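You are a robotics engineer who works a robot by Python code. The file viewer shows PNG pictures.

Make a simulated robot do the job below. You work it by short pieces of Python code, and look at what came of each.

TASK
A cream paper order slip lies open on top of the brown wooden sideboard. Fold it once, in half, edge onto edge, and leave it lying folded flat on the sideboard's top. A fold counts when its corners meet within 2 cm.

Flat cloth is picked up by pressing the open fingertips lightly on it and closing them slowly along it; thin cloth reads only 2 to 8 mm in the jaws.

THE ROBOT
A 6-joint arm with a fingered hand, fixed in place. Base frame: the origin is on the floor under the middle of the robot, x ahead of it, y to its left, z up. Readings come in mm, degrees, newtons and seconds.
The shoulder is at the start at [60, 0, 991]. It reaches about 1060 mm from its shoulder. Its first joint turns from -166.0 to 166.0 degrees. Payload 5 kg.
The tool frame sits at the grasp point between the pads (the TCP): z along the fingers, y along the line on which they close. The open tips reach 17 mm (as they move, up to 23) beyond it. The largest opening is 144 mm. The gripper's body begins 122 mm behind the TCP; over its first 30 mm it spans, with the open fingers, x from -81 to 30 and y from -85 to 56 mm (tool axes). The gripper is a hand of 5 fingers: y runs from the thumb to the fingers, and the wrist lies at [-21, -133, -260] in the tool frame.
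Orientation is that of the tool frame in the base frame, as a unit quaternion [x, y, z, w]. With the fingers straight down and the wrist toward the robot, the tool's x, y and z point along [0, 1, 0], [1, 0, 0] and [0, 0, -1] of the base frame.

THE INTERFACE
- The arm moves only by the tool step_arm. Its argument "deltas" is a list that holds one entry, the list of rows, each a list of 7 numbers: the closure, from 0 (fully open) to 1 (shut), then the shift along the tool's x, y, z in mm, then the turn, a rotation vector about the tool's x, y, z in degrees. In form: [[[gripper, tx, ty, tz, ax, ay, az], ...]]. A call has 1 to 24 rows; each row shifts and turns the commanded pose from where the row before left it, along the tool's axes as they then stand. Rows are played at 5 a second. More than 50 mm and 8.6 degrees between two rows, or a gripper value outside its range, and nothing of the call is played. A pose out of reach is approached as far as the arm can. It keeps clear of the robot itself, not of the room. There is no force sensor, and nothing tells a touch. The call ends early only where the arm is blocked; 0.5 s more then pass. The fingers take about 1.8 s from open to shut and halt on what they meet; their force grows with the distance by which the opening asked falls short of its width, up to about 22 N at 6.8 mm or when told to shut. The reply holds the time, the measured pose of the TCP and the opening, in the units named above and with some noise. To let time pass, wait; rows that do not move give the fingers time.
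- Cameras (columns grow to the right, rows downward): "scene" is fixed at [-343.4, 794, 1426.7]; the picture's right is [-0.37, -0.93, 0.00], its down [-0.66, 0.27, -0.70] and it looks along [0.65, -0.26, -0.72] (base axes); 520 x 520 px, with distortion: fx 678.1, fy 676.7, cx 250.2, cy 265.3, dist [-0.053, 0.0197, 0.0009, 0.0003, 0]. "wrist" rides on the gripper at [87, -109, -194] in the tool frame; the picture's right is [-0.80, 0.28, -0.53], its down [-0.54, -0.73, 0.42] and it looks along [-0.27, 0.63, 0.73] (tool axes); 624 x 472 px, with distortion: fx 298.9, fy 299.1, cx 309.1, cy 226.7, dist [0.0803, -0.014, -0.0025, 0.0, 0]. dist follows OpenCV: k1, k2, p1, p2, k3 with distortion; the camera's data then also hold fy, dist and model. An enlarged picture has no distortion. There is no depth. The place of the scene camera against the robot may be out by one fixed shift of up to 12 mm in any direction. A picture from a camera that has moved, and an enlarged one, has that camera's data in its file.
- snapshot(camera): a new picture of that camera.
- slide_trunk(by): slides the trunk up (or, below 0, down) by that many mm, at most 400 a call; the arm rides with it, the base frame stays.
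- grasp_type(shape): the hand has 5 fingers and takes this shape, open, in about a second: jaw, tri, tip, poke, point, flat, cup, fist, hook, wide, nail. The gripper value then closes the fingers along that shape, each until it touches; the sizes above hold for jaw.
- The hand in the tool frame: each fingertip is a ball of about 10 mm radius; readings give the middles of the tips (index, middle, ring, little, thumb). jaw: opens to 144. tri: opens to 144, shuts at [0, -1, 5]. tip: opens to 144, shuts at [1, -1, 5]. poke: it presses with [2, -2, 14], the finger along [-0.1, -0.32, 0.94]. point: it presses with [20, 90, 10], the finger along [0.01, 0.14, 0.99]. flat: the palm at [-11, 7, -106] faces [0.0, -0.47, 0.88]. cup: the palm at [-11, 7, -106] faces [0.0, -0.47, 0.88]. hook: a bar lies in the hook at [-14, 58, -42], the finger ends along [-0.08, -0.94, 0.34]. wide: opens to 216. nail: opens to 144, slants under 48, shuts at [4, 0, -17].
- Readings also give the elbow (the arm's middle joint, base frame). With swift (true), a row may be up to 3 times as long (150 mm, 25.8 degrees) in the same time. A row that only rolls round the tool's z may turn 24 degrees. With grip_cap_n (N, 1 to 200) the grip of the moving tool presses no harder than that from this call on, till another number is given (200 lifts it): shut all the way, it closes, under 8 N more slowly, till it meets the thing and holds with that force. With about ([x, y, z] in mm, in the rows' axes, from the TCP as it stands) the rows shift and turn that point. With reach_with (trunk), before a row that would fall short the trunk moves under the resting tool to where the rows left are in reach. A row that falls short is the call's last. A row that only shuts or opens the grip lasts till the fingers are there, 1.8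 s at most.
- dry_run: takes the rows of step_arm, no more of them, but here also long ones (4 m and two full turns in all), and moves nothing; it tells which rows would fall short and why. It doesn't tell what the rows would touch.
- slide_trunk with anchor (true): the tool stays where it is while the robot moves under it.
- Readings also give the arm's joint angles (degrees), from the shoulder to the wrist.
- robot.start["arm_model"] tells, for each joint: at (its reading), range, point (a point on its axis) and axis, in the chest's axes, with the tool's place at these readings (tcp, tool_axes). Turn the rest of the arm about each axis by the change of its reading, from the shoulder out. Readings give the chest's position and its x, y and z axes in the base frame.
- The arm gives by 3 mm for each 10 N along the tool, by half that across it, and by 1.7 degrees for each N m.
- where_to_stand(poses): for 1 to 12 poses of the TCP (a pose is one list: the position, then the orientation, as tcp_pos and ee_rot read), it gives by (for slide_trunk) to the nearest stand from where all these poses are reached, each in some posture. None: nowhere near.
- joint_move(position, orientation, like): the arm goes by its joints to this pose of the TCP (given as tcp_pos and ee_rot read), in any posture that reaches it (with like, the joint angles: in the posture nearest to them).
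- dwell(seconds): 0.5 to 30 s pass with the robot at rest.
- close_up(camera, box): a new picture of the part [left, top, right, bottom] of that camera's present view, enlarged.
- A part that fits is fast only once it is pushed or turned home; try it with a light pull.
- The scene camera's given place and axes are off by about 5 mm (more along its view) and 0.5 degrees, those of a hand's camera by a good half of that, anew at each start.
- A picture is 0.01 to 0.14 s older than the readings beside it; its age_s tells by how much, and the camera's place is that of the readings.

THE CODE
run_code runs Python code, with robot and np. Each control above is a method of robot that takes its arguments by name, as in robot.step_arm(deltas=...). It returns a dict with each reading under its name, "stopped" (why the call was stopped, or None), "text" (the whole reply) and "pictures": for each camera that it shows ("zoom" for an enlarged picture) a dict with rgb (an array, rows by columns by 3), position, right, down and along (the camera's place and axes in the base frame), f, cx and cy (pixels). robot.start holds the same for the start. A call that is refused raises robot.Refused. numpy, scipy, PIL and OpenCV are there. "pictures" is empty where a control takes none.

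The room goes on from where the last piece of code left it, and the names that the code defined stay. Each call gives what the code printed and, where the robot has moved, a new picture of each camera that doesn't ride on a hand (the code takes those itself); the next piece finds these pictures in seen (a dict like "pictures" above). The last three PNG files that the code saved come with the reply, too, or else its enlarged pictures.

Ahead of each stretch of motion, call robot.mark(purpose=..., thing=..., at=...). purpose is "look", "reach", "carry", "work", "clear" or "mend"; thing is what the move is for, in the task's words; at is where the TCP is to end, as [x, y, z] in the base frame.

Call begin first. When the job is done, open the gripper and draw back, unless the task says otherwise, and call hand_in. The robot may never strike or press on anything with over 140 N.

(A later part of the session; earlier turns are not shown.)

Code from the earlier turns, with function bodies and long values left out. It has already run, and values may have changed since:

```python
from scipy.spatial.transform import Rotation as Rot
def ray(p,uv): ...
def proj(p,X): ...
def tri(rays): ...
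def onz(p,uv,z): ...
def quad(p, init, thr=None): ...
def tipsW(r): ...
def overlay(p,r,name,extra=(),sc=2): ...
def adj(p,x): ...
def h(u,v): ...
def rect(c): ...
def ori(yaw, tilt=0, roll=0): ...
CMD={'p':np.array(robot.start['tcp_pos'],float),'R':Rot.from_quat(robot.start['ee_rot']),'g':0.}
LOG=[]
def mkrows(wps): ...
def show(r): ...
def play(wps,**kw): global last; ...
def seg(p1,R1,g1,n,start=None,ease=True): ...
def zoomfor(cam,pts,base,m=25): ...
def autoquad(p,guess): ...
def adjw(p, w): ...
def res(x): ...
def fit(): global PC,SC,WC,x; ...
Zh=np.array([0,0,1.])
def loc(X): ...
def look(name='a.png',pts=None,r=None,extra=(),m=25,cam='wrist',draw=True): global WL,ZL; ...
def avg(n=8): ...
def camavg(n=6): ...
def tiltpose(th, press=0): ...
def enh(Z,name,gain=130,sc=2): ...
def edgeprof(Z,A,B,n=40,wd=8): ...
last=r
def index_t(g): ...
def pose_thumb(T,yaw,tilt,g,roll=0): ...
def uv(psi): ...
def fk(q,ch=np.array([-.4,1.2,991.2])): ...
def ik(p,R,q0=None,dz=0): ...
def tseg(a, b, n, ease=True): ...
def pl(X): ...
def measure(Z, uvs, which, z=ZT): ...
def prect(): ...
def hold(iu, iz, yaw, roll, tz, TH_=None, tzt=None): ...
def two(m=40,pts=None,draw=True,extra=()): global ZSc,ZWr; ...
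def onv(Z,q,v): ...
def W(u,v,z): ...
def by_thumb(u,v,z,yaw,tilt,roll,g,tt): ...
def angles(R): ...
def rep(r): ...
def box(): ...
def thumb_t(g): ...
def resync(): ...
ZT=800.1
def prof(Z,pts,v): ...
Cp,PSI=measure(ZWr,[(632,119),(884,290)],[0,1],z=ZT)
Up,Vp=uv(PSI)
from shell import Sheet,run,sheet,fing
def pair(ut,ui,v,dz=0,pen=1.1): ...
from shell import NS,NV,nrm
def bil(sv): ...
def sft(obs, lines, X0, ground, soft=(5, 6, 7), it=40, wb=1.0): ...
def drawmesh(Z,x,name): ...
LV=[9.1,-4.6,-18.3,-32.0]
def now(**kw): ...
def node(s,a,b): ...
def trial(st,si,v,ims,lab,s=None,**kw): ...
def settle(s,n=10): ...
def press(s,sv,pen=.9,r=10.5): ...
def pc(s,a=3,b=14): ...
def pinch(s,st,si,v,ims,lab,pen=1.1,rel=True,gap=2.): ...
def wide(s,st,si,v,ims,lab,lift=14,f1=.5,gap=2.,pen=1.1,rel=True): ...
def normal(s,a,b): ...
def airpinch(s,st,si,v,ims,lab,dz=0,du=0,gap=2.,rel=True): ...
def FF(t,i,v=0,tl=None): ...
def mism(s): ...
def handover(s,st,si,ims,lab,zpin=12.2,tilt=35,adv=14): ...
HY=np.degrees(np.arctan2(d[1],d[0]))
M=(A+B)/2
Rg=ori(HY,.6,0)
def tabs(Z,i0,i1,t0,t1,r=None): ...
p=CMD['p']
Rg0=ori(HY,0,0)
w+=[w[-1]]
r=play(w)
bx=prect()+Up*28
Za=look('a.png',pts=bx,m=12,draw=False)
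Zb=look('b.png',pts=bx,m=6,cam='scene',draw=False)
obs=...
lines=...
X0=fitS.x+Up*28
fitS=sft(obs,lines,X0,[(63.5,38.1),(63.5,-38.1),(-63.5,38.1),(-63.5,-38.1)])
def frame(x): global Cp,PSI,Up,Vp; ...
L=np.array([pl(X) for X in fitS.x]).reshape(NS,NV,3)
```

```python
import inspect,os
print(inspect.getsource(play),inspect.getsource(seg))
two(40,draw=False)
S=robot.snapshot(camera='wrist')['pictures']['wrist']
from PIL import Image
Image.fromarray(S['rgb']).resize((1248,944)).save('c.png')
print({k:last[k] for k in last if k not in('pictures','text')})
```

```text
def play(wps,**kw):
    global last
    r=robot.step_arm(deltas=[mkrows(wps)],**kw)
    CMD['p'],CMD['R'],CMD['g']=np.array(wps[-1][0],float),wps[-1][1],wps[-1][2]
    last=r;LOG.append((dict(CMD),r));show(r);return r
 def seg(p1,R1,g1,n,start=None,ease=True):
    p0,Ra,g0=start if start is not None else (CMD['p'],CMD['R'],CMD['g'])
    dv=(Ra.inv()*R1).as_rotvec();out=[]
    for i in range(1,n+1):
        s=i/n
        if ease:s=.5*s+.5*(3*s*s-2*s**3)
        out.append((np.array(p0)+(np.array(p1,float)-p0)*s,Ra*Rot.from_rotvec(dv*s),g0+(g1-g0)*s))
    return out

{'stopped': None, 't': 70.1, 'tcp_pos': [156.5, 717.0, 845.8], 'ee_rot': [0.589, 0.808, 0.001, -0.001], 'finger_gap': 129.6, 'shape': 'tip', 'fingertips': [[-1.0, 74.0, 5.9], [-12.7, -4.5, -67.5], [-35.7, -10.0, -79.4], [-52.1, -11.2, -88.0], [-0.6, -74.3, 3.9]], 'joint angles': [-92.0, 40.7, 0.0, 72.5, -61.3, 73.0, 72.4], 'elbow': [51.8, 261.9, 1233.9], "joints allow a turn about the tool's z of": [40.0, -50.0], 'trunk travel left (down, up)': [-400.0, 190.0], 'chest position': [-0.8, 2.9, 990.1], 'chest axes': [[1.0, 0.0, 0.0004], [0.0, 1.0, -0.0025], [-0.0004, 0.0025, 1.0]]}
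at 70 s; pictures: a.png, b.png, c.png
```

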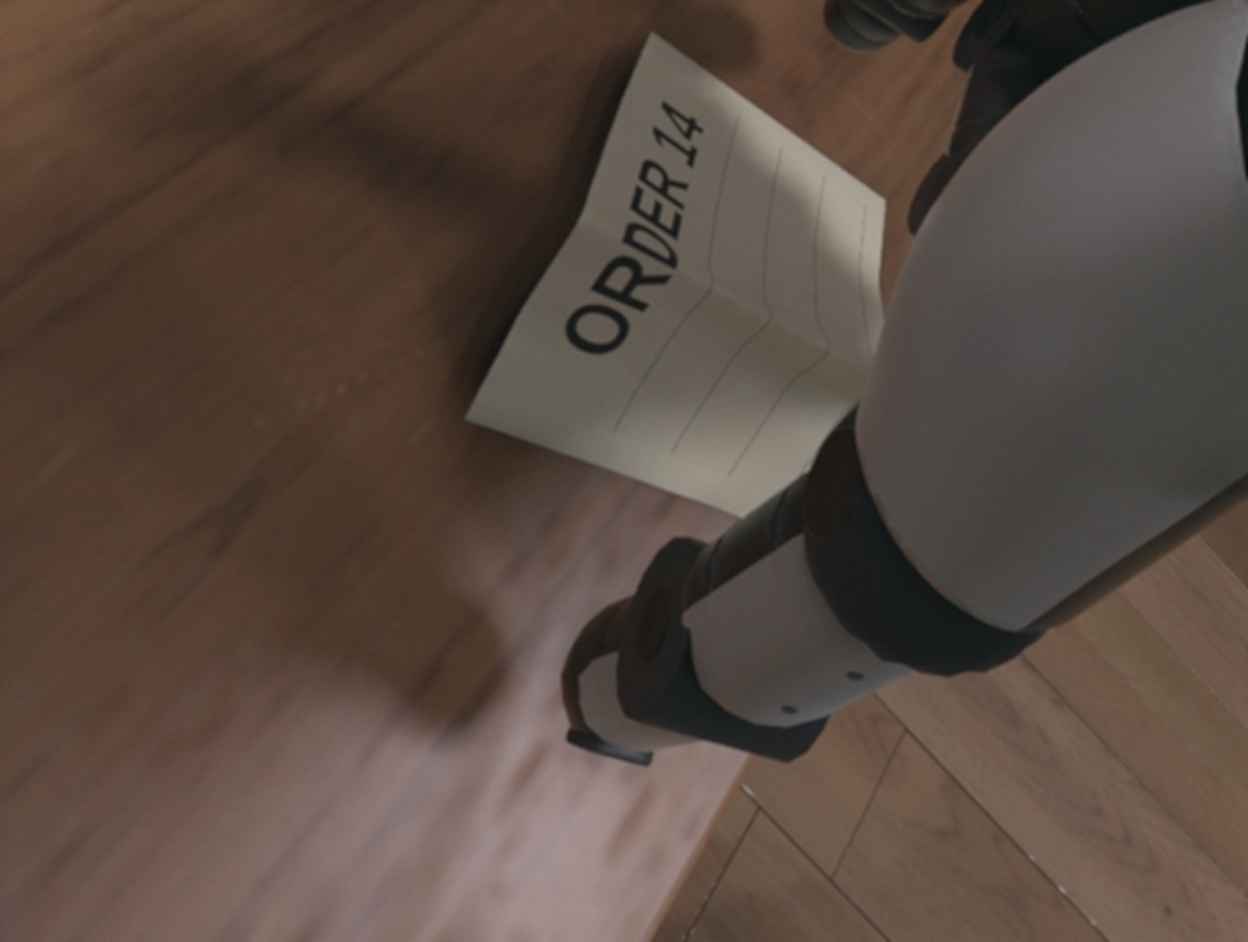

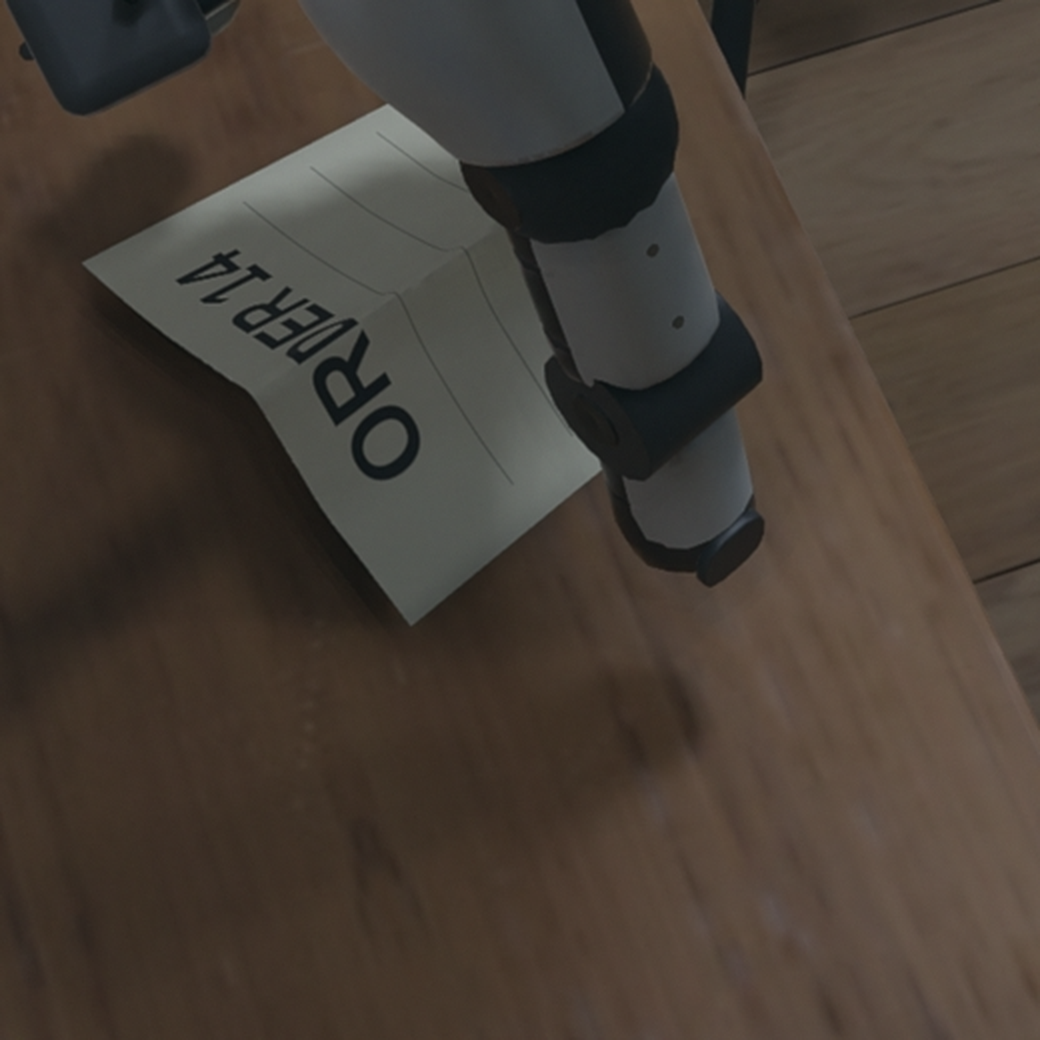

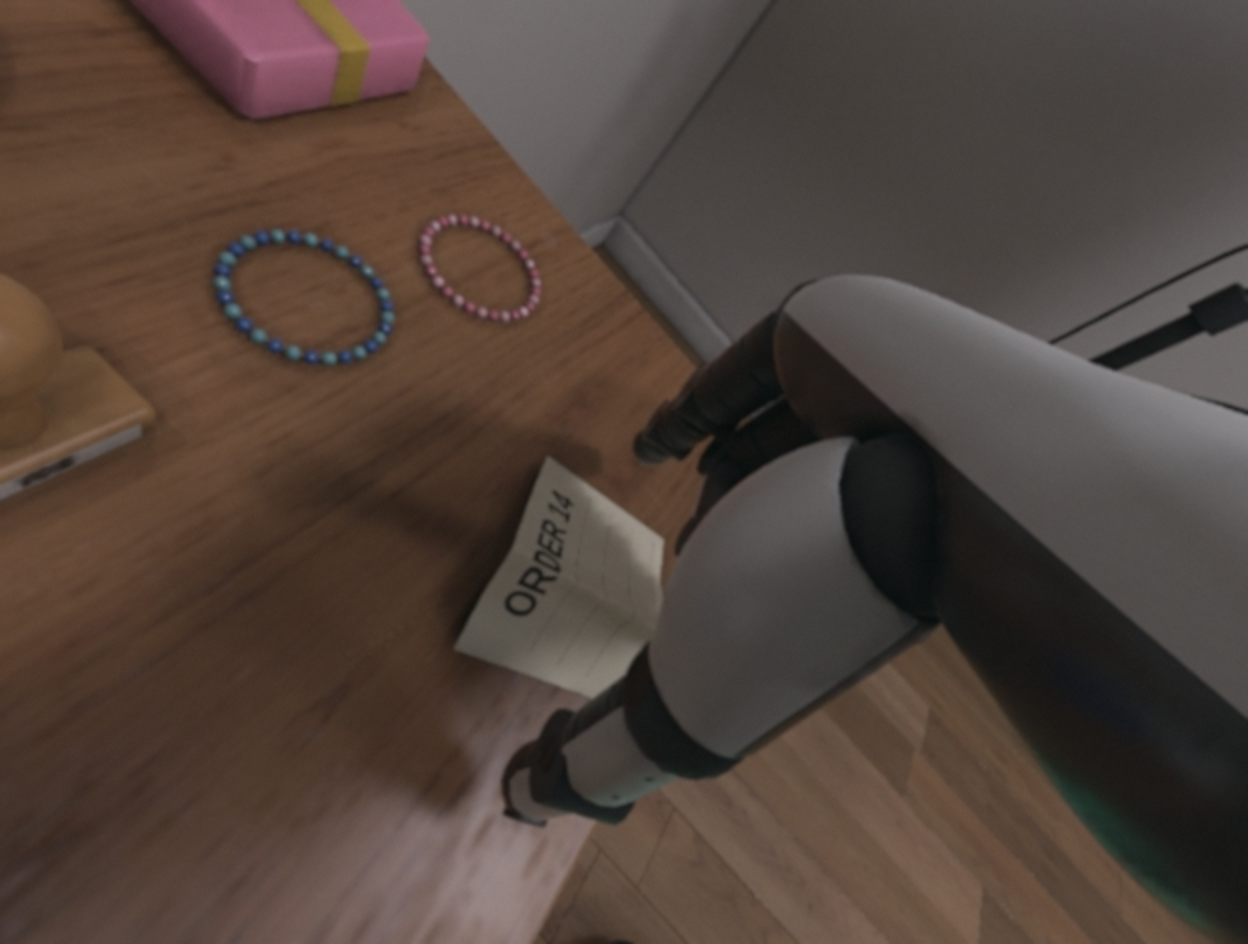

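```python
np.set_printoptions(suppress=True,linewidth=200,precision=1)
for k,(c,r) in enumerate(LOG):
    R=Rot.from_quat(r['ee_rot']);e=np.degrees((c['R'].inv()*R).as_rotvec());T=tipsW(r);ft=np.array(r['fingertips'])
    print(k,'t',r['t'],'g %.2f'%c['g'],'cmd',np.round(c['p'],1),np.round(angles(c['R'])),'dp',np.round(np.array(r['tcp_pos'])-c['p'],1),'e',e.round(1),'gap',r['finger_gap'],'I',ft[0],'T',ft[4],'exp %.0f %.0f'%(index_t(c['g'])[1],thumb_t(c['g'])[1]),'Iw',T[0].round(0),'Tw',T[4].round(0))
print(os.listdir('pics')[-30:])
```

```text
0 t 3.0 g 0.62 cmd [143. 692. 895.] [-19.  -0.  -0.] dp [-1.2  0.4 -1.9] e [-0.1  0.1 -0.4] gap 58.2 I [ 1.2 35.   5.2] T [  0.4 -40.6   3.9] exp 35 -39 Iw [175. 682. 888.] Tw [104. 706. 889.]
1 t 5.5 g 0.77 cmd [146.8 704.3 822. ] [-19.  -0.  -0.] dp [-0.6 -0.5  1.3] e [-0.   0.3 -0.4] gap 33.8 I [-0.3 26.1  5.2] T [ -0.3 -27.8   4.7] exp 26 -28 Iw [171. 695. 818.] Tw [120. 712. 819.]
2 t 6.4 g 0.77 cmd [144.9 706.7 814.5] [-19.  -0.  -0.] dp [-0.2 -0.2  3.3] e [-0.1  0.2 -0.2] gap 34.1 I [-0.3 26.1  5.2] T [ -0.3 -27.8   4.7] exp 26 -28 Iw [169. 698. 813.] Tw [118. 715. 813.]
3 t 7.0 g 0.77 cmd [144.9 706.7 813. ] [-19.  -0.  -0.] dp [ 0.  -0.1  4.5] e [-0.3  0.4 -0.3] gap 34.2 I [-0.3 26.1  5.2] T [ -0.3 -27.8   4.7] exp 26 -28 Iw [170. 698. 812.] Tw [119. 715. 813.]
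4 t 7.7 g 0.77 cmd [144.9 706.7 811.5] [-19.  -0.  -0.] dp [-0.2  0.1  5.9] e [-0.3  0.2 -0.1] gap 36.0 I [ 0.4 27.2  5. ] T [ -0.3 -27.8   4.7] exp 26 -28 Iw [171. 698. 813.] Tw [118. 716. 813.]
5 t 9.7 g 0.87 cmd [144.9 706.7 814.5] [-19.  -0.  -0.] dp [-0.1  0.3  3.2] e [ 0.1  0.1 -0.3] gap 16.3 I [ 0.9 17.1  5.3] T [ -0.3 -19.3   4.6] exp 19 -21 Iw [161. 702. 812.] Tw [126. 713. 813.]
6 t 11.0 g 0.77 cmd [144.9 706.7 814.5] [-19.  -0.  -0.] dp [-1.8  1.2  2.7] e [ 0.1  0.1 -0.3] gap 36.0 I [-0.3 28.2  4.3] T [ -0.3 -25.4   4.2] exp 26 -28 Iw [170. 698. 813.] Tw [119. 716. 813.]
7 t 11.7 g 0.77 cmd [144.6 706.8 814. ] [-19.  -1.   0.] dp [-1.1  1.4  3.1] e [ 0.1 -0.1 -0.2] gap 30.9 I [ 1.5 26.   5.7] T [  0.7 -25.6   3.8] exp 26 -28 Iw [169. 701. 812.] Tw [120. 717. 813.]
8 t 12.4 g 0.77 cmd [144.4 706.9 813.4] [-19.  -2.   0.] dp [-0.7  0.5  5.1] e [ 0.3  0.2 -0. ] gap 34.7 I [ 0.  27.   5.6] T [ -0.2 -27.6   3.8] exp 26 -28 Iw [169. 698. 814.] Tw [118. 716. 814.]
9 t 14.9 g 0.35 cmd [142.4 688.3 825.5] [-26.  -5.  15.] dp [-0.9 -0.2  0.8] e [ 0.  -0.1 -0.2] gap 93.7 I [ 0.3 57.   6.4] T [ -0.9 -57.8   3.5] exp 53 -58 Iw [194. 665. 825.] Tw [ 90. 713. 818.]
10 t 15.8 g 0.35 cmd [139.2 688.3 819.5] [-26.  -5.  15.] dp [-1.5 -0.1  4. ] e [ 0.2 -0.1  0. ] gap 93.7 I [ 0.3 57.   6.4] T [  0.2 -56.7   4.4] exp 53 -58 Iw [190. 665. 822.] Tw [ 88. 714. 815.]
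11 t 18.1 g 0.35 cmd [139.2 642.3 820.9] [-26.  -5.  15.] dp [-1.5 -0.9  1.9] e [ 0.5 -0.   0. ] gap 95.4 I [ 0.3 57.   6.4] T [  0.6 -58.4   4.5] exp 53 -58 Iw [190. 618. 821.] Tw [ 86. 668. 814.]
12 t 20.5 g 0.03 cmd [160.6 678.7 816.8] [-26.  -3.   5.] dp [-0.6 -0.2  0.4] e [ 0.2  0.3 -0.1] gap 134.6 I [ 0.3 78.4  4.6] T [ -0.2 -81.4   3.2] exp 74 -81 Iw [231. 645. 816.] Tw [ 87. 714. 810.]
13 t 21.4 g 0.03 cmd [160.6 678.7 814.3] [-26.  -3.   5.] dp [-0.7  2.   3.4] e [ 0.6  0.3 -0.1] gap 134.5 I [ 0.3 78.4  4.6] T [ -0.2 -81.4   3.2] exp 74 -81 Iw [231. 647. 816.] Tw [ 87. 716. 811.]
14 t 22.7 g 0.03 cmd [160.6 662.7 815.2] [-26.  -3.   5.] dp [0.2 0.3 2. ] e [0.5 0.4 0. ] gap 131.6 I [ 0.3 78.4  4.6] T [  1.3 -78.7   4.6] exp 74 -81 Iw [232. 629. 816.] Tw [ 91. 699. 810.]
15 t 26.7 g 0.03 cmd [160.6 633.5 815.2] [-26.  -3.   5.] dp [-1.4 -0.3  2.6] e [0.5 0.2 0. ] gap 129.8 I [ 0.3 78.4  4.6] T [ -0.1 -77.6   3. ] exp 74 -81 Iw [230. 599. 816.] Tw [ 90. 667. 812.]
16 t 34.5 g 0.43 cmd [131.4 647.8 789.1] [-25.  26.  15.] dp [-0.5 -0.2  1.3] e [ 0.2  0.2 -0.1] gap 81.1 I [ 0.2 50.9  5.6] T [ -0.5 -54.2   4.1] exp 48 -52 Iw [171. 631. 763.] Tw [ 85. 669. 811.]
17 t 36.4 g 0.62 cmd [122.7 651.  811.4] [-26.   2.  15.] dp [-0.5  0.5  4.6] e [-0.   0.1 -0. ] gap 37.4 I [ 0.5 27.8  5.9] T [  1.1 -25.6   2.8] exp 36 -39 Iw [148. 641. 809.] Tw [100. 664. 815.]
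18 t 38.1 g 0.62 cmd [119.  669.7 825. ] [-18. -19.  12.] dp [-0.1 -0.7  1.8] e [0.1 0.  0. ] gap 38.9 I [ 0.5 27.8  5.9] T [  0.  -30.2   3.2] exp 36 -39 Iw [146. 662. 830.] Tw [ 93. 678. 814.]
19 t 38.5 g 0.62 cmd [119.1 669.2 823.3] [-18. -18.  12.] dp [-2.6 -1.6  3.3] e [0.2 0.1 0.1] gap 38.9 I [ 0.5 27.8  5.9] T [  1.2 -29.5   3.8] exp 36 -39 Iw [144. 660. 830.] Tw [ 91. 678. 814.]
20 t 39.8 g 0.62 cmd [120.4 687.8 821.9] [  1. -15.  10.] dp [-1.  -1.   1.7] e [ 0.  -0.  -0.3] gap 38.7 I [ 0.5 27.8  5.9] T [ -1.5 -29.2   3.5] exp 36 -39 Iw [148. 689. 825.] Tw [ 92. 685. 812.]
21 t 43.1 g 0.69 cmd [108.5 703.  826. ] [14. -1. -0.] dp [-1.3 -1.   1.2] e [ 0.2  0.1 -0.4] gap 44.6 I [ 1.  30.3  6. ] T [ -0.1 -31.    4.4] exp 31 -34 Iw [136. 711. 821.] Tw [ 77. 694. 823.]
22 t 44.3 g 0.69 cmd [108.4 705.5 812.5] [16. -1. -0.] dp [-1.   0.6  4.5] e [ 0.5  0.5 -0. ] gap 45.7 I [ 0.1 32.   6.2] T [ -0.8 -33.9   4.3] exp 31 -34 Iw [138. 715. 811.] Tw [ 75. 696. 812.]
23 t 46.3 g 0.77 cmd [108.4 705.5 812.5] [16. -1. -0.] dp [-2.   0.5  4. ] e [ 0.2  0.1 -0. ] gap 37.3 I [ 0.6 23.8  5.1] T [  0.2 -27.    3.2] exp 26 -28 Iw [129. 713. 812.] Tw [ 80. 699. 813.]
24 t 48.3 g 0.42 cmd [115.  707.8 822. ] [16. -1. -0.] dp [-3.7  1.2  1.2] e [ 0.1  0.2 -0.2] gap 79.4 I [-0.2 52.   6.4] T [  0.  -53.    3.7] exp 48 -53 Iw [161. 723. 817.] Tw [ 60. 694. 819.]
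25 t 49.8 g 0.42 cmd [106.4 704.9 812. ] [16. -1. -0.] dp [1.8 1.  4. ] e [ 0.9  0.  -0.1] gap 83.2 I [-0.2 52.   6.4] T [ -1.8 -53.1   4. ] exp 48 -53 Iw [158. 721. 810.] Tw [ 58. 689. 812.]
26 t 51.7 g 0.49 cmd [106.4 704.9 812. ] [16. -1. -0.] dp [3.  0.5 4.4] e [ 0.9  0.2 -0. ] gap 71.9 I [ 0.  47.7  5.8] T [  0.2 -46.1   4.5] exp 43 -48 Iw [155. 719. 811.] Tw [ 65. 693. 812.]
27 t 52.6 g 0.49 cmd [106.4 704.9 811.7] [16.  0. -0.] dp [3.6 1.4 6. ] e [-0.4  0.2 -0.1] gap 75.4 I [ 0.  47.7  5.8] T [ -0.9 -51.7   4.4] exp 43 -48 Iw [156. 720. 812.] Tw [ 61. 691. 813.]
28 t 54.9 g 0.57 cmd [106.4 704.9 811.7] [16.  0. -0.] dp [ 1.2 -0.1  5.6] e [ 0.   0.2 -0.2] gap 41.3 I [ 0.9 24.8  4.2] T [  0.9 -27.7   2.8] exp 39 -42 Iw [131. 713. 813.] Tw [ 81. 698. 815.]
29 t 56.4 g 0.42 cmd [106.4 704.9 827.7] [16.  0. -0.] dp [ 1.9 -0.8 -1. ] e [ 0.1 -0.1  0. ] gap 81.4 I [ 0.1 52.1  6.1] T [ -0.1 -52.4   5.2] exp 48 -53 Iw [158. 719. 820.] Tw [ 58. 689. 822.]
30 t 58.5 g 0.66 cmd [122.2 710.6 812.5] [16. -0. -0.] dp [ 1.2 -1.   4.5] e [-0.   0.  -0.3] gap 51.0 I [ 0.1 33.3  5.4] T [ -0.4 -35.3   4.6] exp 33 -36 Iw [155. 719. 812.] Tw [ 90. 699. 812.]
31 t 59.8 g 0.69 cmd [122.2 710.6 812.5] [16. -0. -0.] dp [1.4 0.7 5.1] e [ 0.1  0.  -0.3] gap 46.5 I [ 0.1 36.3  5.9] T [  0.3 -36.6   5.1] exp 31 -34 Iw [159. 721. 812.] Tw [ 88. 702. 812.]
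32 t 61.1 g 0.73 cmd [122.2 710.6 812.5] [16. -0. -0.] dp [1.  0.1 2.5] e [-0.2 -0.2 -0.3] gap 26.2 I [ 1.1 20.5  5.3] T [  0.  -20.    2.6] exp 28 -31 Iw [143. 717. 810.] Tw [104. 705. 812.]
33 t 63.2 g 0.35 cmd [130.1 714.3 828. ] [16. -0. -0.] dp [ 1.3 -2.   0.4] e [-0.1 -0.2 -0. ] gap 91.5 I [-0.3 56.5  6.7] T [  0.4 -57.4   4. ] exp 53 -58 Iw [186. 728. 822.] Tw [ 76. 697. 824.]
34 t 65.5 g 0.49 cmd [132.  708.5 812. ] [18.  1. -0.] dp [-0.1  2.6  5.3] e [-0.6  0.6  0.3] gap 72.2 I [-0.2 46.6  4.9] T [  0.3 -48.    4. ] exp 44 -49 Iw [176. 725. 812.] Tw [ 86. 697. 813.]
35 t 68.2 g 0.60 cmd [132.  708.5 812. ] [18.  1. -0.] dp [-0.8  2.4  5.7] e [-0.5  0.5 -0.2] gap 60.3 I [-1.1 41.5  5.7] T [  0.  -41.2   4.4] exp 37 -40 Iw [171. 723. 812.] Tw [ 92. 698. 813.]
36 t 70.1 g 0.12 cmd [157.1 715.4 845. ] [18. -0. -0.] dp [-0.6  1.6  0.8] e [-0.   0.2 -0.1] gap 129.6 I [-1.  74.   5.9] T [ -0.6 -74.3   3.9] exp 68 -75 Iw [227. 739. 840.] Tw [ 86. 694. 842.]
['230_scene.png', '202_scene.png', '186_zoom.json', '079_zoom.json', '034_zoom.png', '203_zoom.json', '002_zoom.png', '028_zoom.json', '128_wrist.json', '085_zoom.png', '069_scene.png', '182_scene.json', '185_wrist.json', '232_scene.json', '213_zoom.png', '026_zoom.png', '139_scene.json', '005_zoom.json', '178_zoom.png', '095_wrist.json', '240_zoom.json', '231_zoom.png', '001_scene.json', '011_wrist.json', '185_wrist.png', '082_scene.json', '012_scene.json', '131_zoom.json', '035_wrist.png', '123_zoom.png']
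at 70 s; pictures: none, as the robot has not moved
```

```python
import copy,time
from shell import *
t0=time.time()
s0=now(thy=40);settle(s0,10);pc(s0,2,14)
def prof(s,j=5):
    X=s.x.reshape(NS,NV,3)[:,j];d=np.diff(X,axis=0);return np.degrees(np.arctan2(d[:,2],d[:,0])).round(0)
print(prof(s0))
def pressto(s,sv,h,r=9.5):
    X=node(s,*sv);f=lambda z:[[X[0],X[1],z,0,r]];top=X[2]+r+3;s.F=None
    run(s,f(top),f(r+1.2+h),int(top-r-h)+4);run(s,f(r+1.2+h),f(top),14);settle(s,8)
ims=[s0.draw('now')];ST={}
for lab,seq in {'one0':[(-12,0)],'one8':[(-12,8)],'two0':[(-22,0),(14,0)],'one16':[(-15,16)]}.items():
    s=copy.deepcopy(s0)
    for v,hh in seq:pressto(s,(-15.9,v),hh-.5)
    print(lab);pc(s,2,14);print(prof(s));ims.append(s.draw(lab));ST[lab]=s
sheet(ims,'sim.png',5);print(time.time()-t0)
```

```text
[[  0.   0.   0. -33. 141. -10.   0.   0.   0.   0.   0.   0.]
 [  0.   0.   0. -16. 132. -11.   0.   0.   0.   0.   0.   0.]
 [  0.   0.   0.  -7. 123.  -9.   0.   0.   0.   0.   0.   0.]
 [  0.   0.   0.  -1. 103.  -3.   0.   0.   0.   0.   0.   0.]
 [  0.   0.   0.  -5.  93.  -0.   0.   0.   0.   0.   0.   0.]]
[ 48.  49.  50.  52.  54.  69. -50. -36. -33. -30. -28. -26. -24. -22. -21. -20.]
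one0
[[  0.   0.   0. -33.  66. -10.   0.   0.   0.   0.   0.   0.]
 [  0.   0.   0. -16.  41. -11.   0.   0.   0.   0.   0.   0.]
 [  0.   0.   0.  -7.  67.  -9.   0.   0.   0.   0.   0.   0.]
 [  0.   0.   0.  -1.  81.  -3.   0.   0.   0.   0.   0.   0.]
 [  0.   0.   0.  -5.  87.  -0.   0.   0.   0.   0.   0.   0.]]
[ 16.  17.  18.  20.  21.  35. -31. -19. -18. -15. -12.  -9.  -8.  -5.  -4.  -3.]
one8
[[  0.   0.   0. -33. 141. -10.   0.   0.   0.   0.   0.   0.]
 [  0.   0.   0. -16. 132. -11.   0.   0.   0.   0.   0.   0.]
 [  0.   0.   0.  -7. 123.  -9.   0.   0.   0.   0.   0.   0.]
 [  0.   0.   0.  -1. 103.  -3.   0.   0.   0.   0.   0.   0.]
 [  0.   0.   0.  -5.  93.  -0.   0.   0.   0.   0.   0.   0.]]
[ 47.  48.  49.  51.  53.  68. -50. -36. -33. -30. -28. -25. -23. -21. -20. -19.]
two0
[[  0.   0.   0. -33.  54. -10.   0.   0.   0.   0.   0.   0.]
 [  0.   0.   0. -16.  56. -11.   0.   0.   0.   0.   0.   0.]
 [  0.   0.   0.  -7.  66.  -9.   0.   0.   0.   0.   0.   0.]
 [  0.   0.   0.  -1.  39.  -3.   0.   0.   0.   0.   0.   0.]
 [  0.   0.   0.  -5.  58.  -0.   0.   0.   0.   0.   0.   0.]]
[  7.   8.   9.  11.  13.  28. -27. -13. -11.  -9.  -7.  -4.  -3.  -1.  -0.   0.]
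one16
[[  0.   0.   0. -33. 141. -10.   0.   0.   0.   0.   0.   0.]
 [  0.   0.   0. -16. 132. -11.   0.   0.   0.   0.   0.   0.]
 [  0.   0.   0.  -7. 123.  -9.   0.   0.   0.   0.   0.   0.]
 [  0.   0.   0.  -1. 103.  -3.   0.   0.   0.   0.   0.   0.]
 [  0.   0.   0.  -5.  93.  -0.   0.   0.   0.   0.   0.   0.]]
[ 46.  47.  48.  51.  53.  68. -50. -36. -33. -30. -28. -25. -23. -21. -20. -19.]
30.405614376068115
at 70 s; pictures: sim.png
```

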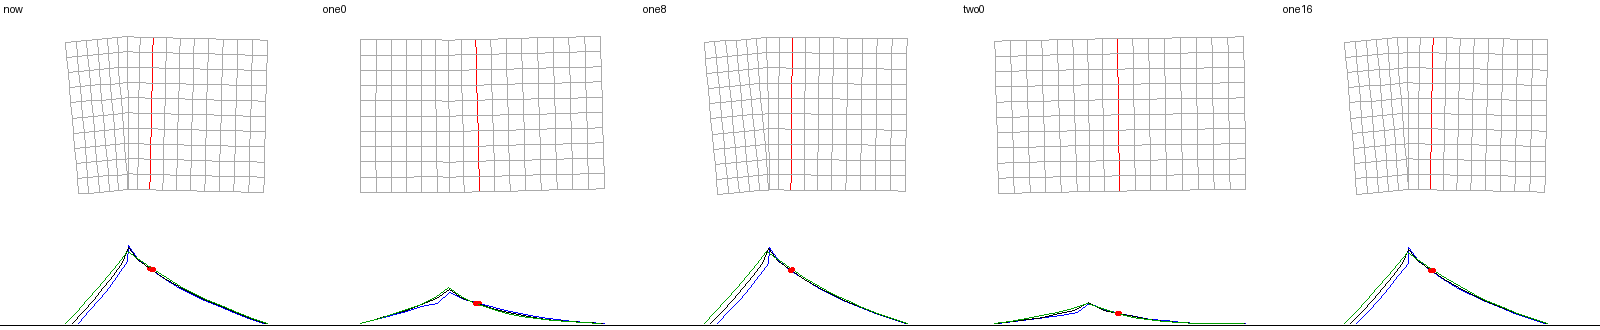

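```python
t0=time.time();ST['now']=s0;ims=[];WD={}
for lab in ['now','one0','two0']:
    s=copy.deepcopy(ST[lab]);wide(s,-55,55,0,ims,lab);WD[lab]=s;print(prof(s),mism(s))
sheet(ims,'sim.png',4);print(time.time()-t0)
```

```text
now
[[  0.   0. -33. 141. -10.   0.   0.   0.   0.   0.   0.]
 [  0.   0. -16. 132. -11.   0.   0.   0.   0.   0.   0.]
 [  0.   0.  -7. 123.  -9.   0.   0.   0.   0.   0.   0.]
 [  0.   0.  -1. 103.  -3.   0.   0.   0.   0.   0.   0.]
 [  0.   0.  -5.  93.  -0.   0.   0.   0.   0.   0.   0.]]
[ 54.  53.  62.  61.  61.  75. -46. -34. -33. -32. -31. -30. -29. -27. -27. -26.] [86.8 93.8 42.3]
one0
[[  0.   0. -33.  66. -10.  47.   0.   0.   0.   0.   0.]
 [  0.   0. -16.  41. -11.  46.   2.   0.   0.   0.   0.]
 [  0.   0.  -7.  67.  -9.  49.   4.   0.   0.   0.   0.]
 [  0.   0.  -1.  81.  -3.  49.   1.   0.   0.   0.   0.]
 [  0.   0.  -5.  87.  -0.  47.   0.   0.   0.   0.   0.]]
[ 52.  52.  53.  53.  52.  64.  -4.   7. -41. -41. -40. -38. -37. -36. -36. -35.] [94.  92.5 40.1]
two0
[[  0.   0. -33.  54. -10.  55.   0.   0.   0.   0.   0.]
 [  0.   0. -16.  56. -11.  57.   0.   0.   0.   0.   0.]
 [  0.   0.  -7.  66.  -9.  58.   0.   0.   0.   0.   0.]
 [  0.   0.  -1.  39.  -3.  53.   0.   0.   0.   0.   0.]
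 [  0.   0.  -5.  58.  -0.  50.   0.   0.   0.   0.   0.]]
[ 42.  43.  44.  44.  45.  59.   2.  15. -40. -38. -37. -35. -34. -33. -32. -32.] [ 99.6 101.   37.5]
32.8263783454895
at 70 s; pictures: sim.png
```

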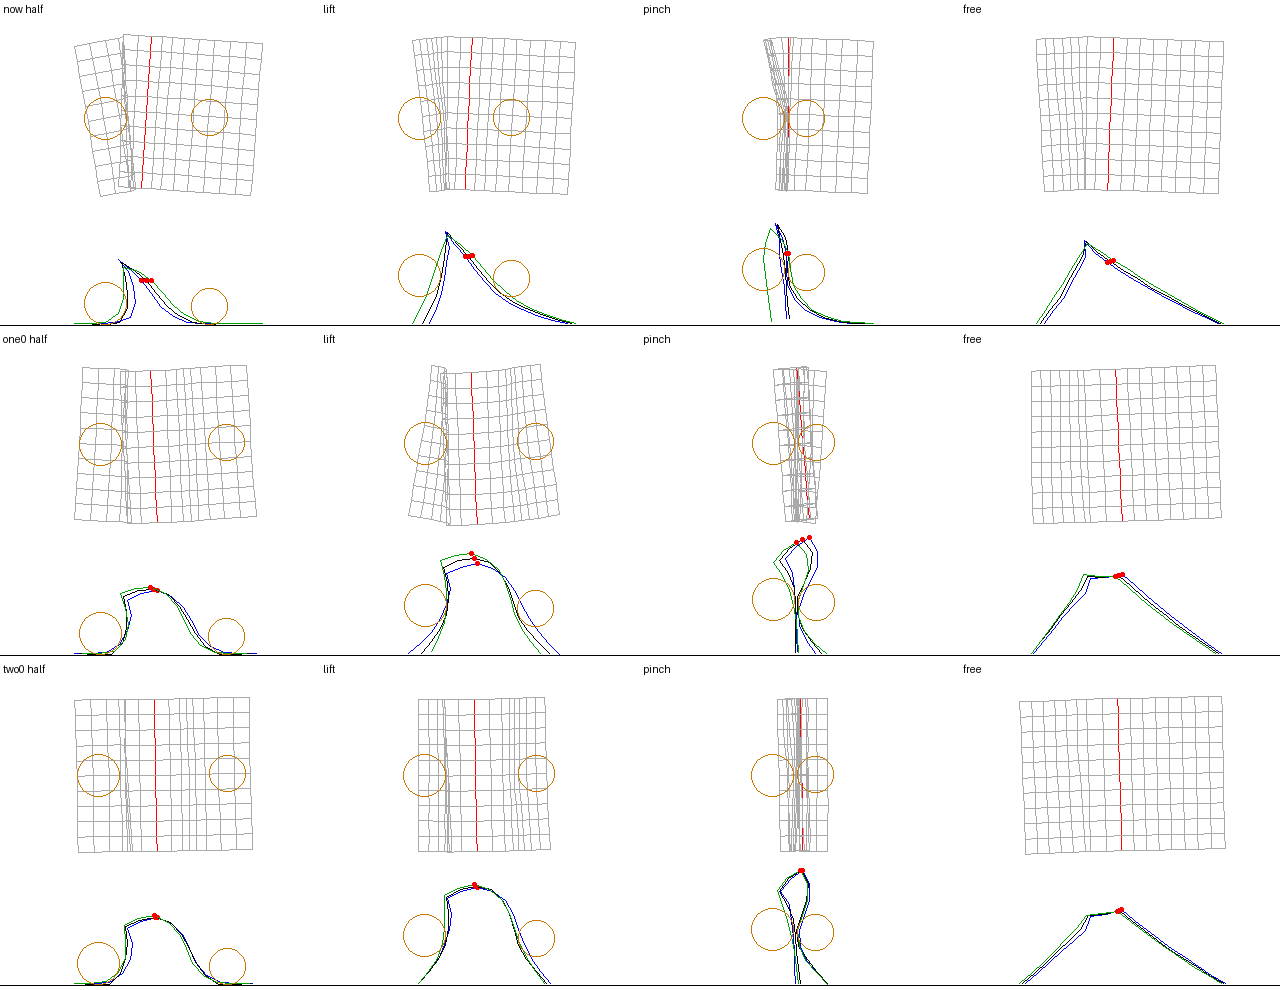

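```python
def pinclose(s,st,si,v,ims,lab,sp_lift=45,zT=30,gap=2.,mu=1.2,zt0=None):
    B=node(s,si,v);uI=B[0]+(63.5-si)*.06
    I=lambda u,z:[u,v,z,28,9,mu];s.F=None
    run(s,[I(uI,B[2]+14)],[I(uI,9.1)],int(B[2])+8)
    for _ in range(4):s.step([fing(*I(uI,9.1))])
    A=node(s,st,v)+normal(s,st,v)*11.2;T=lambda u,z:[u,v,z,-25,10.5,mu];s.F=None
    z0=max(A[2],11.) if zt0 is None else zt0
    a=[T(A[0]-4,z0),I(uI,9.1)];b=[T(uI-sp_lift,max(z0,zT-3) if zt0 is None else zt0),I(uI,9.1)]
    run(s,a,b,int(b[0][0]-a[0][0]));ims.append(s.draw(lab+' pinned'))
    c=[T(uI-sp_lift+8,zT),I(uI,zT-8)];run(s,b,c,16);ims.append(s.draw('lift'))
    d=[T(uI-19.5-gap,zT+2),I(uI,zT+2)];run(s,c,d,22);ims.append(s.draw('pinch'))
    X=s.x.reshape(NS,NV,3)[:,5];print(lab,'ends',X[0],X[-1]);pc(s,1,16)
    return d
t0=time.time();ims=[];PCS={}
for lab,st,si,zT in [('now',-42,52,30),('now',-50,58,23),('one0',-50,52,30)]:
    s=copy.deepcopy(ST[lab]);d=pinclose(s,st,si,0,ims,lab,zT=zT,zt0=None if lab=='now' else 10.8);PCS[(lab,zT)]=(s,d)
sheet(ims,'sim.png',3);print(time.time()-t0)
```

```text
now ends [ 9.5 -0.8  0.6] [95.9 -7.1  0.6]
[[  0.   0.   0.   0. -33. 141. -10.   0.   0.   0.   0.   0.   0.   0.   0.]
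 [  0.   0.   0.   0. -16. 132. -11.   0.   0.   0.   0.   0.   0.   0.   0.]
 [  0.   0.   0.   0.  -7. 131.  -9.   0.   0.   0.   0.   0.   0.   0.   0.]
 [  0.   0.   0.   0.  -1. 107.  -3.   0.   0.   0.   0.   0.   0.   0.   0.]
 [  0.   0.   0.   0.  -5.  93.  -0.   0.   0.   0.   0.   0.   0.   0.   0.]]
now ends [41.4 -5.4 14. ] [42.2 -2.4  3. ]
[[  0.   0.   0.   0. -33. 141. -10.   0.   0.   0.   0.   0.   0.   0.   0.]
 [  0.   0.   0.   0. -16. 132. -11.   0.   1.   0.   0.   0.   0.   0.   0.]
 [  0.   0.   0.   0.  -7. 123.  -9.   0.   3.   0.   0.   0.   0.   0.   0.]
 [  0.   0.   0.   0.  -1. 103.  -3.   0.   4.   0.   0.   0.   0.   0.   0.]
 [  0.   0.   0.   0.  -5.  93.  -0.   0.   3.   0.   0.   0.   0.   0.   0.]]
one0 ends [36.2 -2.2  7.1] [38.1 -1.2  6. ]
[[  0.   0.   0.   0. -33.  66. -10.  15.   5.   0.   0.   0.   0.   0.   0.]
 [  0.   0.   0.   0. -16.  41. -11.  10.  32.   0.   0.   0.   0.   0.   0.]
 [  0. -11.   0.   0.  -7.  67.  -9.   9.  37.   0.   0.   0.   0.  -5.   0.]
 [  0. -10.   0.   0.  -1.  81.  -3.   4.  31.   0.   0.   0.   0.   0.   0.]
 [  0.  -5.   0.   0.  -5.  87.  -0.   0.  24.   0.   0.   0.   0.   0.   0.]]
29.740063905715942
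at 70 s; pictures: sim.png
```

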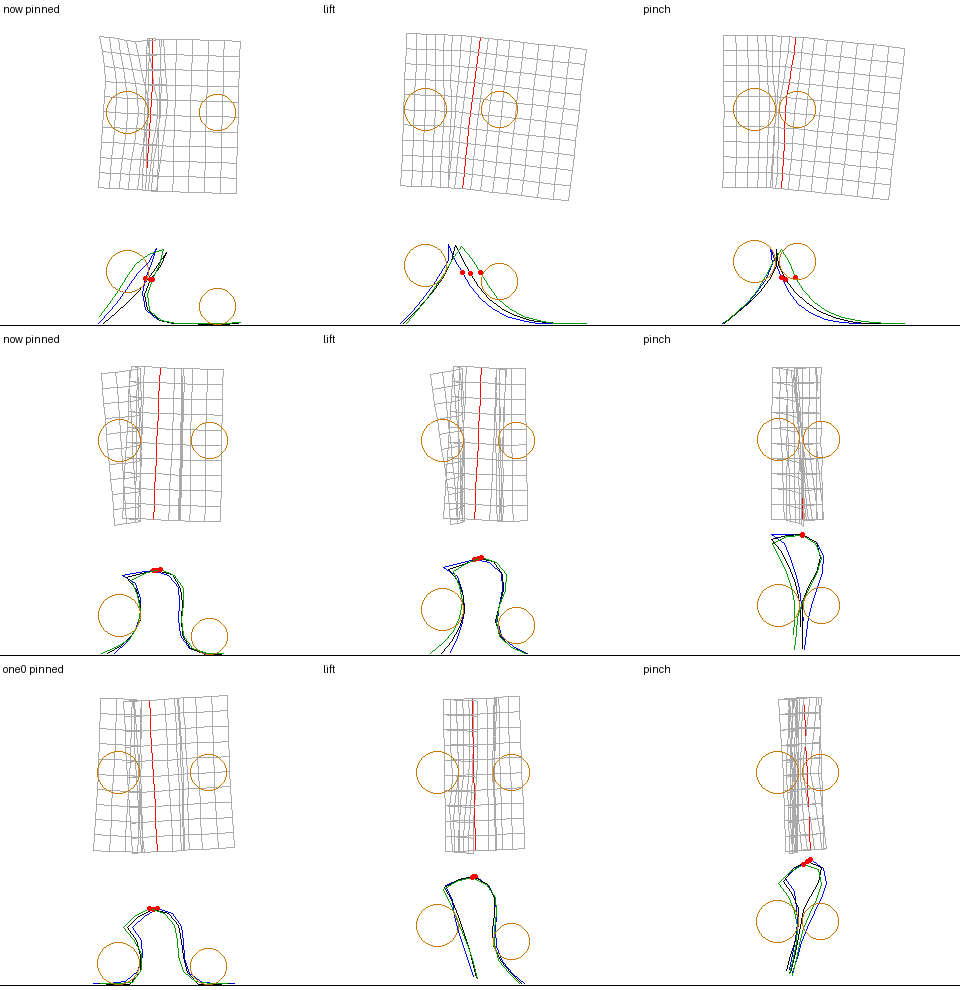

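```python
def hand2(s,F,ims,lab,sg=1,tilt=35,adv=14,zpin=11.4,off=9,zlow=17,up=36):
    # sg=1: thumb pins, loop falls to +u.  sg=-1: index pins, loop falls to -u
    u0=(F[0][0]+F[1][0])/2;v=F[0][1]
    def G(a,b):   # a: pin finger, b: free finger, in mirrored coordinates
        A=(u0+sg*a[0],a[1]);B=(u0+sg*b[0],b[1]);return FF(A,B,v) if sg>0 else FF(B,A,v)
    def P(c,tl):
        a=np.radians(tl);d=np.array([np.cos(a),-np.sin(a)]);return G(np.array(c)-d*10.75,np.array(c)+d*10.75)
    zp=zpin if sg>0 else zpin-1.5; rf=9 if sg>0 else 10.5
    run(s,F,P((0,up),0),8)
    run(s,P((0,up),0),P((0,up-2),tilt/2),6);run(s,P((0,up-2),tilt/2),P((2,up-6),tilt),6);run(s,P((2,up-6),tilt),P((adv,zlow),tilt),16);ims.append(s.draw(lab+' laid'))
    a=G((adv-off,zp),(adv+22,12));run(s,P((adv,zlow),tilt),a,16);ims.append(s.draw('pin'))
    b=G((adv-off,zp),(adv+62,12));run(s,a,b,24);ims.append(s.draw('fallen'));print(lab,'fallen',mism(s))
    return G,b,u0,(adv-off,zp),rf
def crush(s,G,b,u0,pin,rf,sg,ims,d):
    c=G(pin,(pin[0]+68,48));run(s,b,c,12);e=G(pin,(pin[0]+d-4,48));run(s,c,e,10)
    f=G(pin,(pin[0]+d,rf+2.));run(s,e,f,30);ims.append(s.draw('press %d'%d));print(mism(s));pc(s,1,16);return f
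t0=time.time();ims=[];HS={}
for lab in['now','one0']:
    s1=copy.deepcopy(ST[lab]);d=pinclose(s1,-54 if lab=='now' else -50,54 if lab=='now' else 52,0,[],lab,zT=26,zt0=11.5 if lab=='now' else 10.8)
    for sg in(1,-1):
        s=copy.deepcopy(s1);H=hand2(s,d,ims,lab+' %d'%sg,sg);HS[lab,sg]=(copy.deepcopy(s),H)
        f=crush(s,*H,sg,ims,42);settle(s,14);ims.append(s.draw('free'));print(mism(s))
sheet(ims,'sim.png',5);print(time.time()-t0)
```

```text
now ends [37.6 -2.8 22.3] [42.5 -1.7  0.6]
[[  0.   0.   0.   0. -33. 141. -10.   0.   0.   0.   0.   0.   0.   0.   0.]
 [  0.   0.   0.   0. -16. 132. -11.   0.   0.   0.   0.   0.   0.   0.   0.]
 [  0.   0.   0.   0.  -7. 123.  -9.   0.   0.   0.   0.   0.   0.   0.   0.]
 [  0.   0.   0.   0.  -1. 103.  -3.   0.   0.   0.   0.   0.   0.   0.   0.]
 [  0.   0.   0.   0.  -5.  93.  -0.   0.   0.   0.   0.   0.   0.   0.   0.]]
Traceback (most recent call last):
  File "code70", line 22, in <module>
    s=copy.deepcopy(s1);H=hand2(s,d,ims,lab+' %d'%sg,sg);HS[lab,sg]=(copy.deepcopy(s),H)
                          ~~~~~^^^^^^^^^^^^^^^^^^^^^^^^^
  File "code70", line 10, in hand2
    run(s,F,P((0,up),0),8)
    ~~~^^^^^^^^^^^^^^^^^^^
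ValueError: operands could not be broadcast together with shapes (2,5) (2,6)
at 70 s; pictures: none, as the robot has not moved
```

```python
def press2(s,sv,du,h=-.3,r=10.5,dx=0,ims=None,lab=''):
    X=node(s,*sv);f=lambda z,d=0:[[X[0]+du+d,X[1],z,-5,r]];top=X[2]+r+3;s.F=None
    run(s,f(top),f(r+9,dx*.8),int(top-r-8)+2)
    if ims is not None:ims.append(s.draw(lab+' 8'))
    run(s,f(r+9,dx*.8),f(r+1.2+h,dx),14);run(s,f(r+1.2+h,dx),f(top,dx),14);settle(s,8)
    if ims is not None:ims.append(s.draw('free'))
t0=time.time();ims=[]
for mut in(.35,.9):
  for du in(-3,0,3):
    s=copy.deepcopy(s0);s.mut=mut;press2(s,(-15.9,-14),du,ims=ims,lab='mu%.1f du%d'%(mut,du));print(mut,du);pc(s,4,9);print(prof(s))
sheet(ims,'sim.png',6);print(time.time()-t0)
```

```text
0.35 -3
[[  0. -33.  66. -10.   0.]
 [  0. -16.  46. -11.   0.]
 [  0.  -7.  70.  -9.   0.]
 [  0.  -1.  82.  -3.   0.]
 [  0.  -5.  87.  -0.   0.]]
[ 16.  17.  18.  20.  22.  36. -32. -20. -18. -15. -13. -10.  -8.  -6.  -5.  -4.]
0.35 0
[[  0. -33.  64. -10.   0.]
 [  0. -16.  41. -11.   0.]
 [  0.  -7.  70.  -9.   0.]
 [  0.  -1.  82.  -3.   0.]
 [  0.  -5.  87.  -0.   0.]]
[ 16.  17.  18.  20.  21.  36. -32. -19. -18. -15. -13. -10.  -8.  -6.  -4.  -4.]
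0.35 3
[[  0. -33.  66. -10.   0.]
 [  0. -16.  46. -11.   0.]
 [  0.  -7.  70.  -9.   0.]
 [  0.  -1.  81.  -3.   0.]
 [  0.  -5.  86.  -0.   0.]]
[ 16.  17.  18.  20.  22.  36. -32. -19. -18. -15. -13. -10.  -8.  -6.  -4.  -4.]
0.9 -3
[[  0. -33. 141. -10.   0.]
 [  0. -16. 132. -11.   0.]
 [  0.  -7. 123.  -9.   0.]
 [  0.  -1. 103.  -3.   0.]
 [  0.  -5.  93.  -0.   0.]]
[ 40.  41.  43.  46.  49.  66. -51. -36. -32. -28. -25. -22. -20. -17. -16. -15.]
0.9 0
[[  0. -33.  68. -10.   0.]
 [  0. -16.  55. -11.   0.]
 [  0.  -7.  74.  -9.   0.]
 [  0.  -1.  83.  -3.   0.]
 [  0.  -5.  88.  -0.   0.]]
[ 15.  16.  17.  20.  22.  38. -34. -20. -18. -15. -12.  -9.  -7.  -5.  -4.  -3.]
0.9 3
[[ -40. -147.  141.  -10.    0.]
 [ -22. -146.  137.  -11.    0.]
 [  -7.  -88.  135.   -9.    0.]
 [   0.  -36.  103.   -3.    0.]
 [   0.   -5.   93.   -0.    0.]]
[-16. -15. -14. -22. -15. 172.  -4.   7.   6.   9.   7.   8.   7.   8.   7.   8.]
35.443564891815186
at 70 s; pictures: sim.png
```

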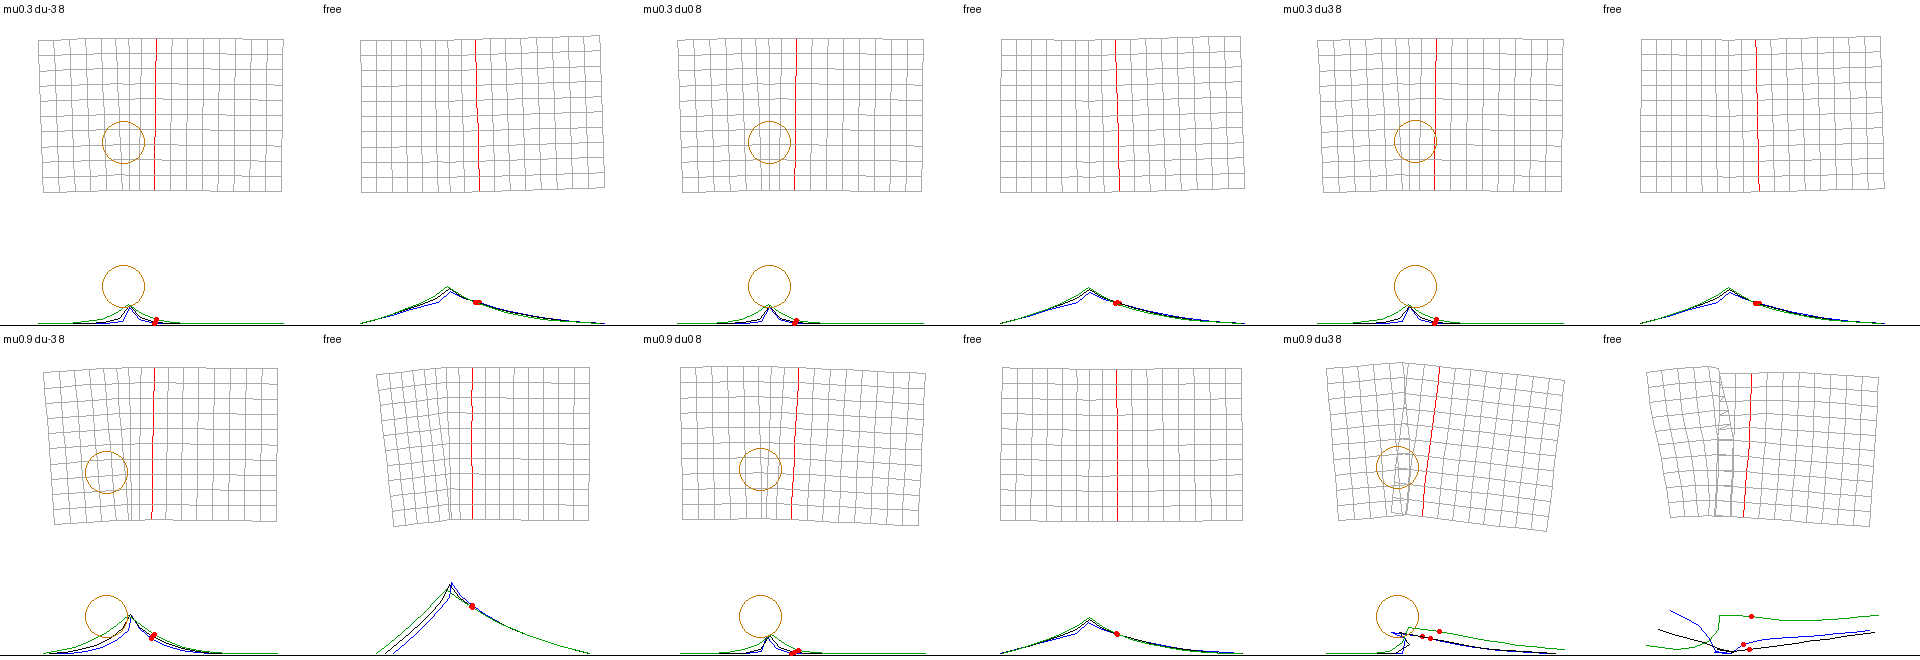

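```python
def thumb_t(g): return np.array([0,-83.3+72*g,3.0+1.8*g])
def index_t(g): return np.array([.3,81.5-72.*g,5.5])
Xn=lambda a,b:(bil([(a,b)])@fitS.x)[0]
for v in(-30,-20,0,12,25,38):print(v,pl(Xn(-15.875,v)))
T0=tipsW(last)[4];P1=Xn(-15.875,12)-Up*1.0
wp=[]
k1=pose_thumb(T0+Up*18+Vp*4+Zh*10,18,-1,.09,0);k2=pose_thumb([*(P1[:2]-Up[:2]*14),P1[2]+20],18,-3,.04,0);k3=pose_thumb([*P1[:2],P1[2]+13],18,-3,.03,0)
wp=seg(*k1,2,ease=False);wp+=seg(*k2,3,start=k1,ease=False);wp+=seg(*k3,3,start=k2,ease=False)
for p,R,g in wp:print(pl(p+R.apply(thumb_t(g))),pl(p+R.apply(index_t(g))))
print(robot.dry_run(deltas=[mkrows(wp+seg(k3[0]-Zh*40,k3[1],.03,2,start=k3))])['text'])
```

```text
-30 [-12.1 -29.   41.1]
-20 [-12.  -19.   40.3]
0 [-11.9   0.9  38.7]
12 [-12.   12.8  37.8]
25 [-12.   25.8  36.5]
38 [-12.   38.7  35.3]
[-74.1   1.5  47.8] [75.6  1.8 46.8]
[-64.9   4.   52.9] [86.9  4.6 53.2]
[-52.3   6.9  54.5] [101.9   7.6  56.6]
[-39.7   9.9  56.2] [117.   10.5  60.1]
[-27.   12.8  57.8] [132.   13.5  63.7]
[-22.3  12.8  55.4] [137.1  13.5  61.3]
[-17.7  12.8  53.1] [142.3  13.5  59. ]
[-13.   12.8  50.8] [147.4  13.5  56.7]
every row is in reach
fingertips at the last pose, as now bent (base frame): [[296.0, 776.0, 816.0], [221.0, 739.0, 884.0], [223.0, 715.0, 896.0], [227.0, 700.0, 905.0], [155.0, 732.0, 810.0]]
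at 70 s; pictures: scene
```

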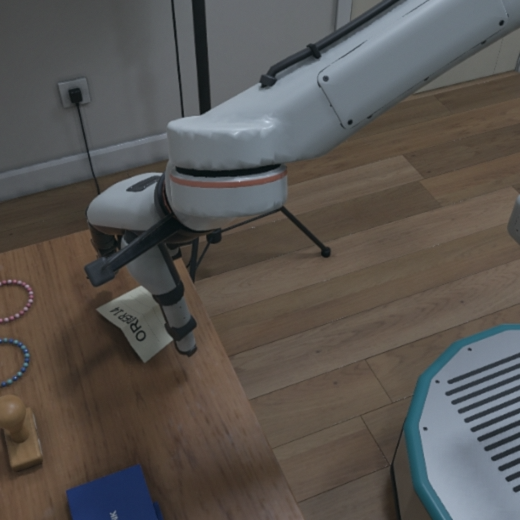

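```python
robot.mark(purpose='mend',thing='cream paper order slip',at=list(map(float,k3[0]-Zh*39)))
r=play(wp);rep(r)
tb=np.array([W(u,v,z) for u in(-50,40) for v in(-40,40) for z in(0,60)])
two(15,pts=tb,extra=[Xn(-15.875,v) for v in(-38,-18.3,-4.6,9.1,38)])
```

```text
t 72.1 tcp [225.0, 754.5, 857.2] err [-0.5  2.1  0.1] [0.  0.2 0.2] gap 135.0 g 0.03 stopped None
   index [-0.5, 73.9, 5.8] thumb [0.6, -81.3, 3.3] | world [295.7 776.7 855.3] [147.7 730.3 849.7]
index [142.2  14.6  56.3] thumb [-13.   15.9  50.7] middle [-12.7, -4.5, -67.5] [-87.2, 46.9, 0.0, 61.5, -63.1, 73.8, 66.1]
at 72 s; pictures: scene, a.png, b.png
```

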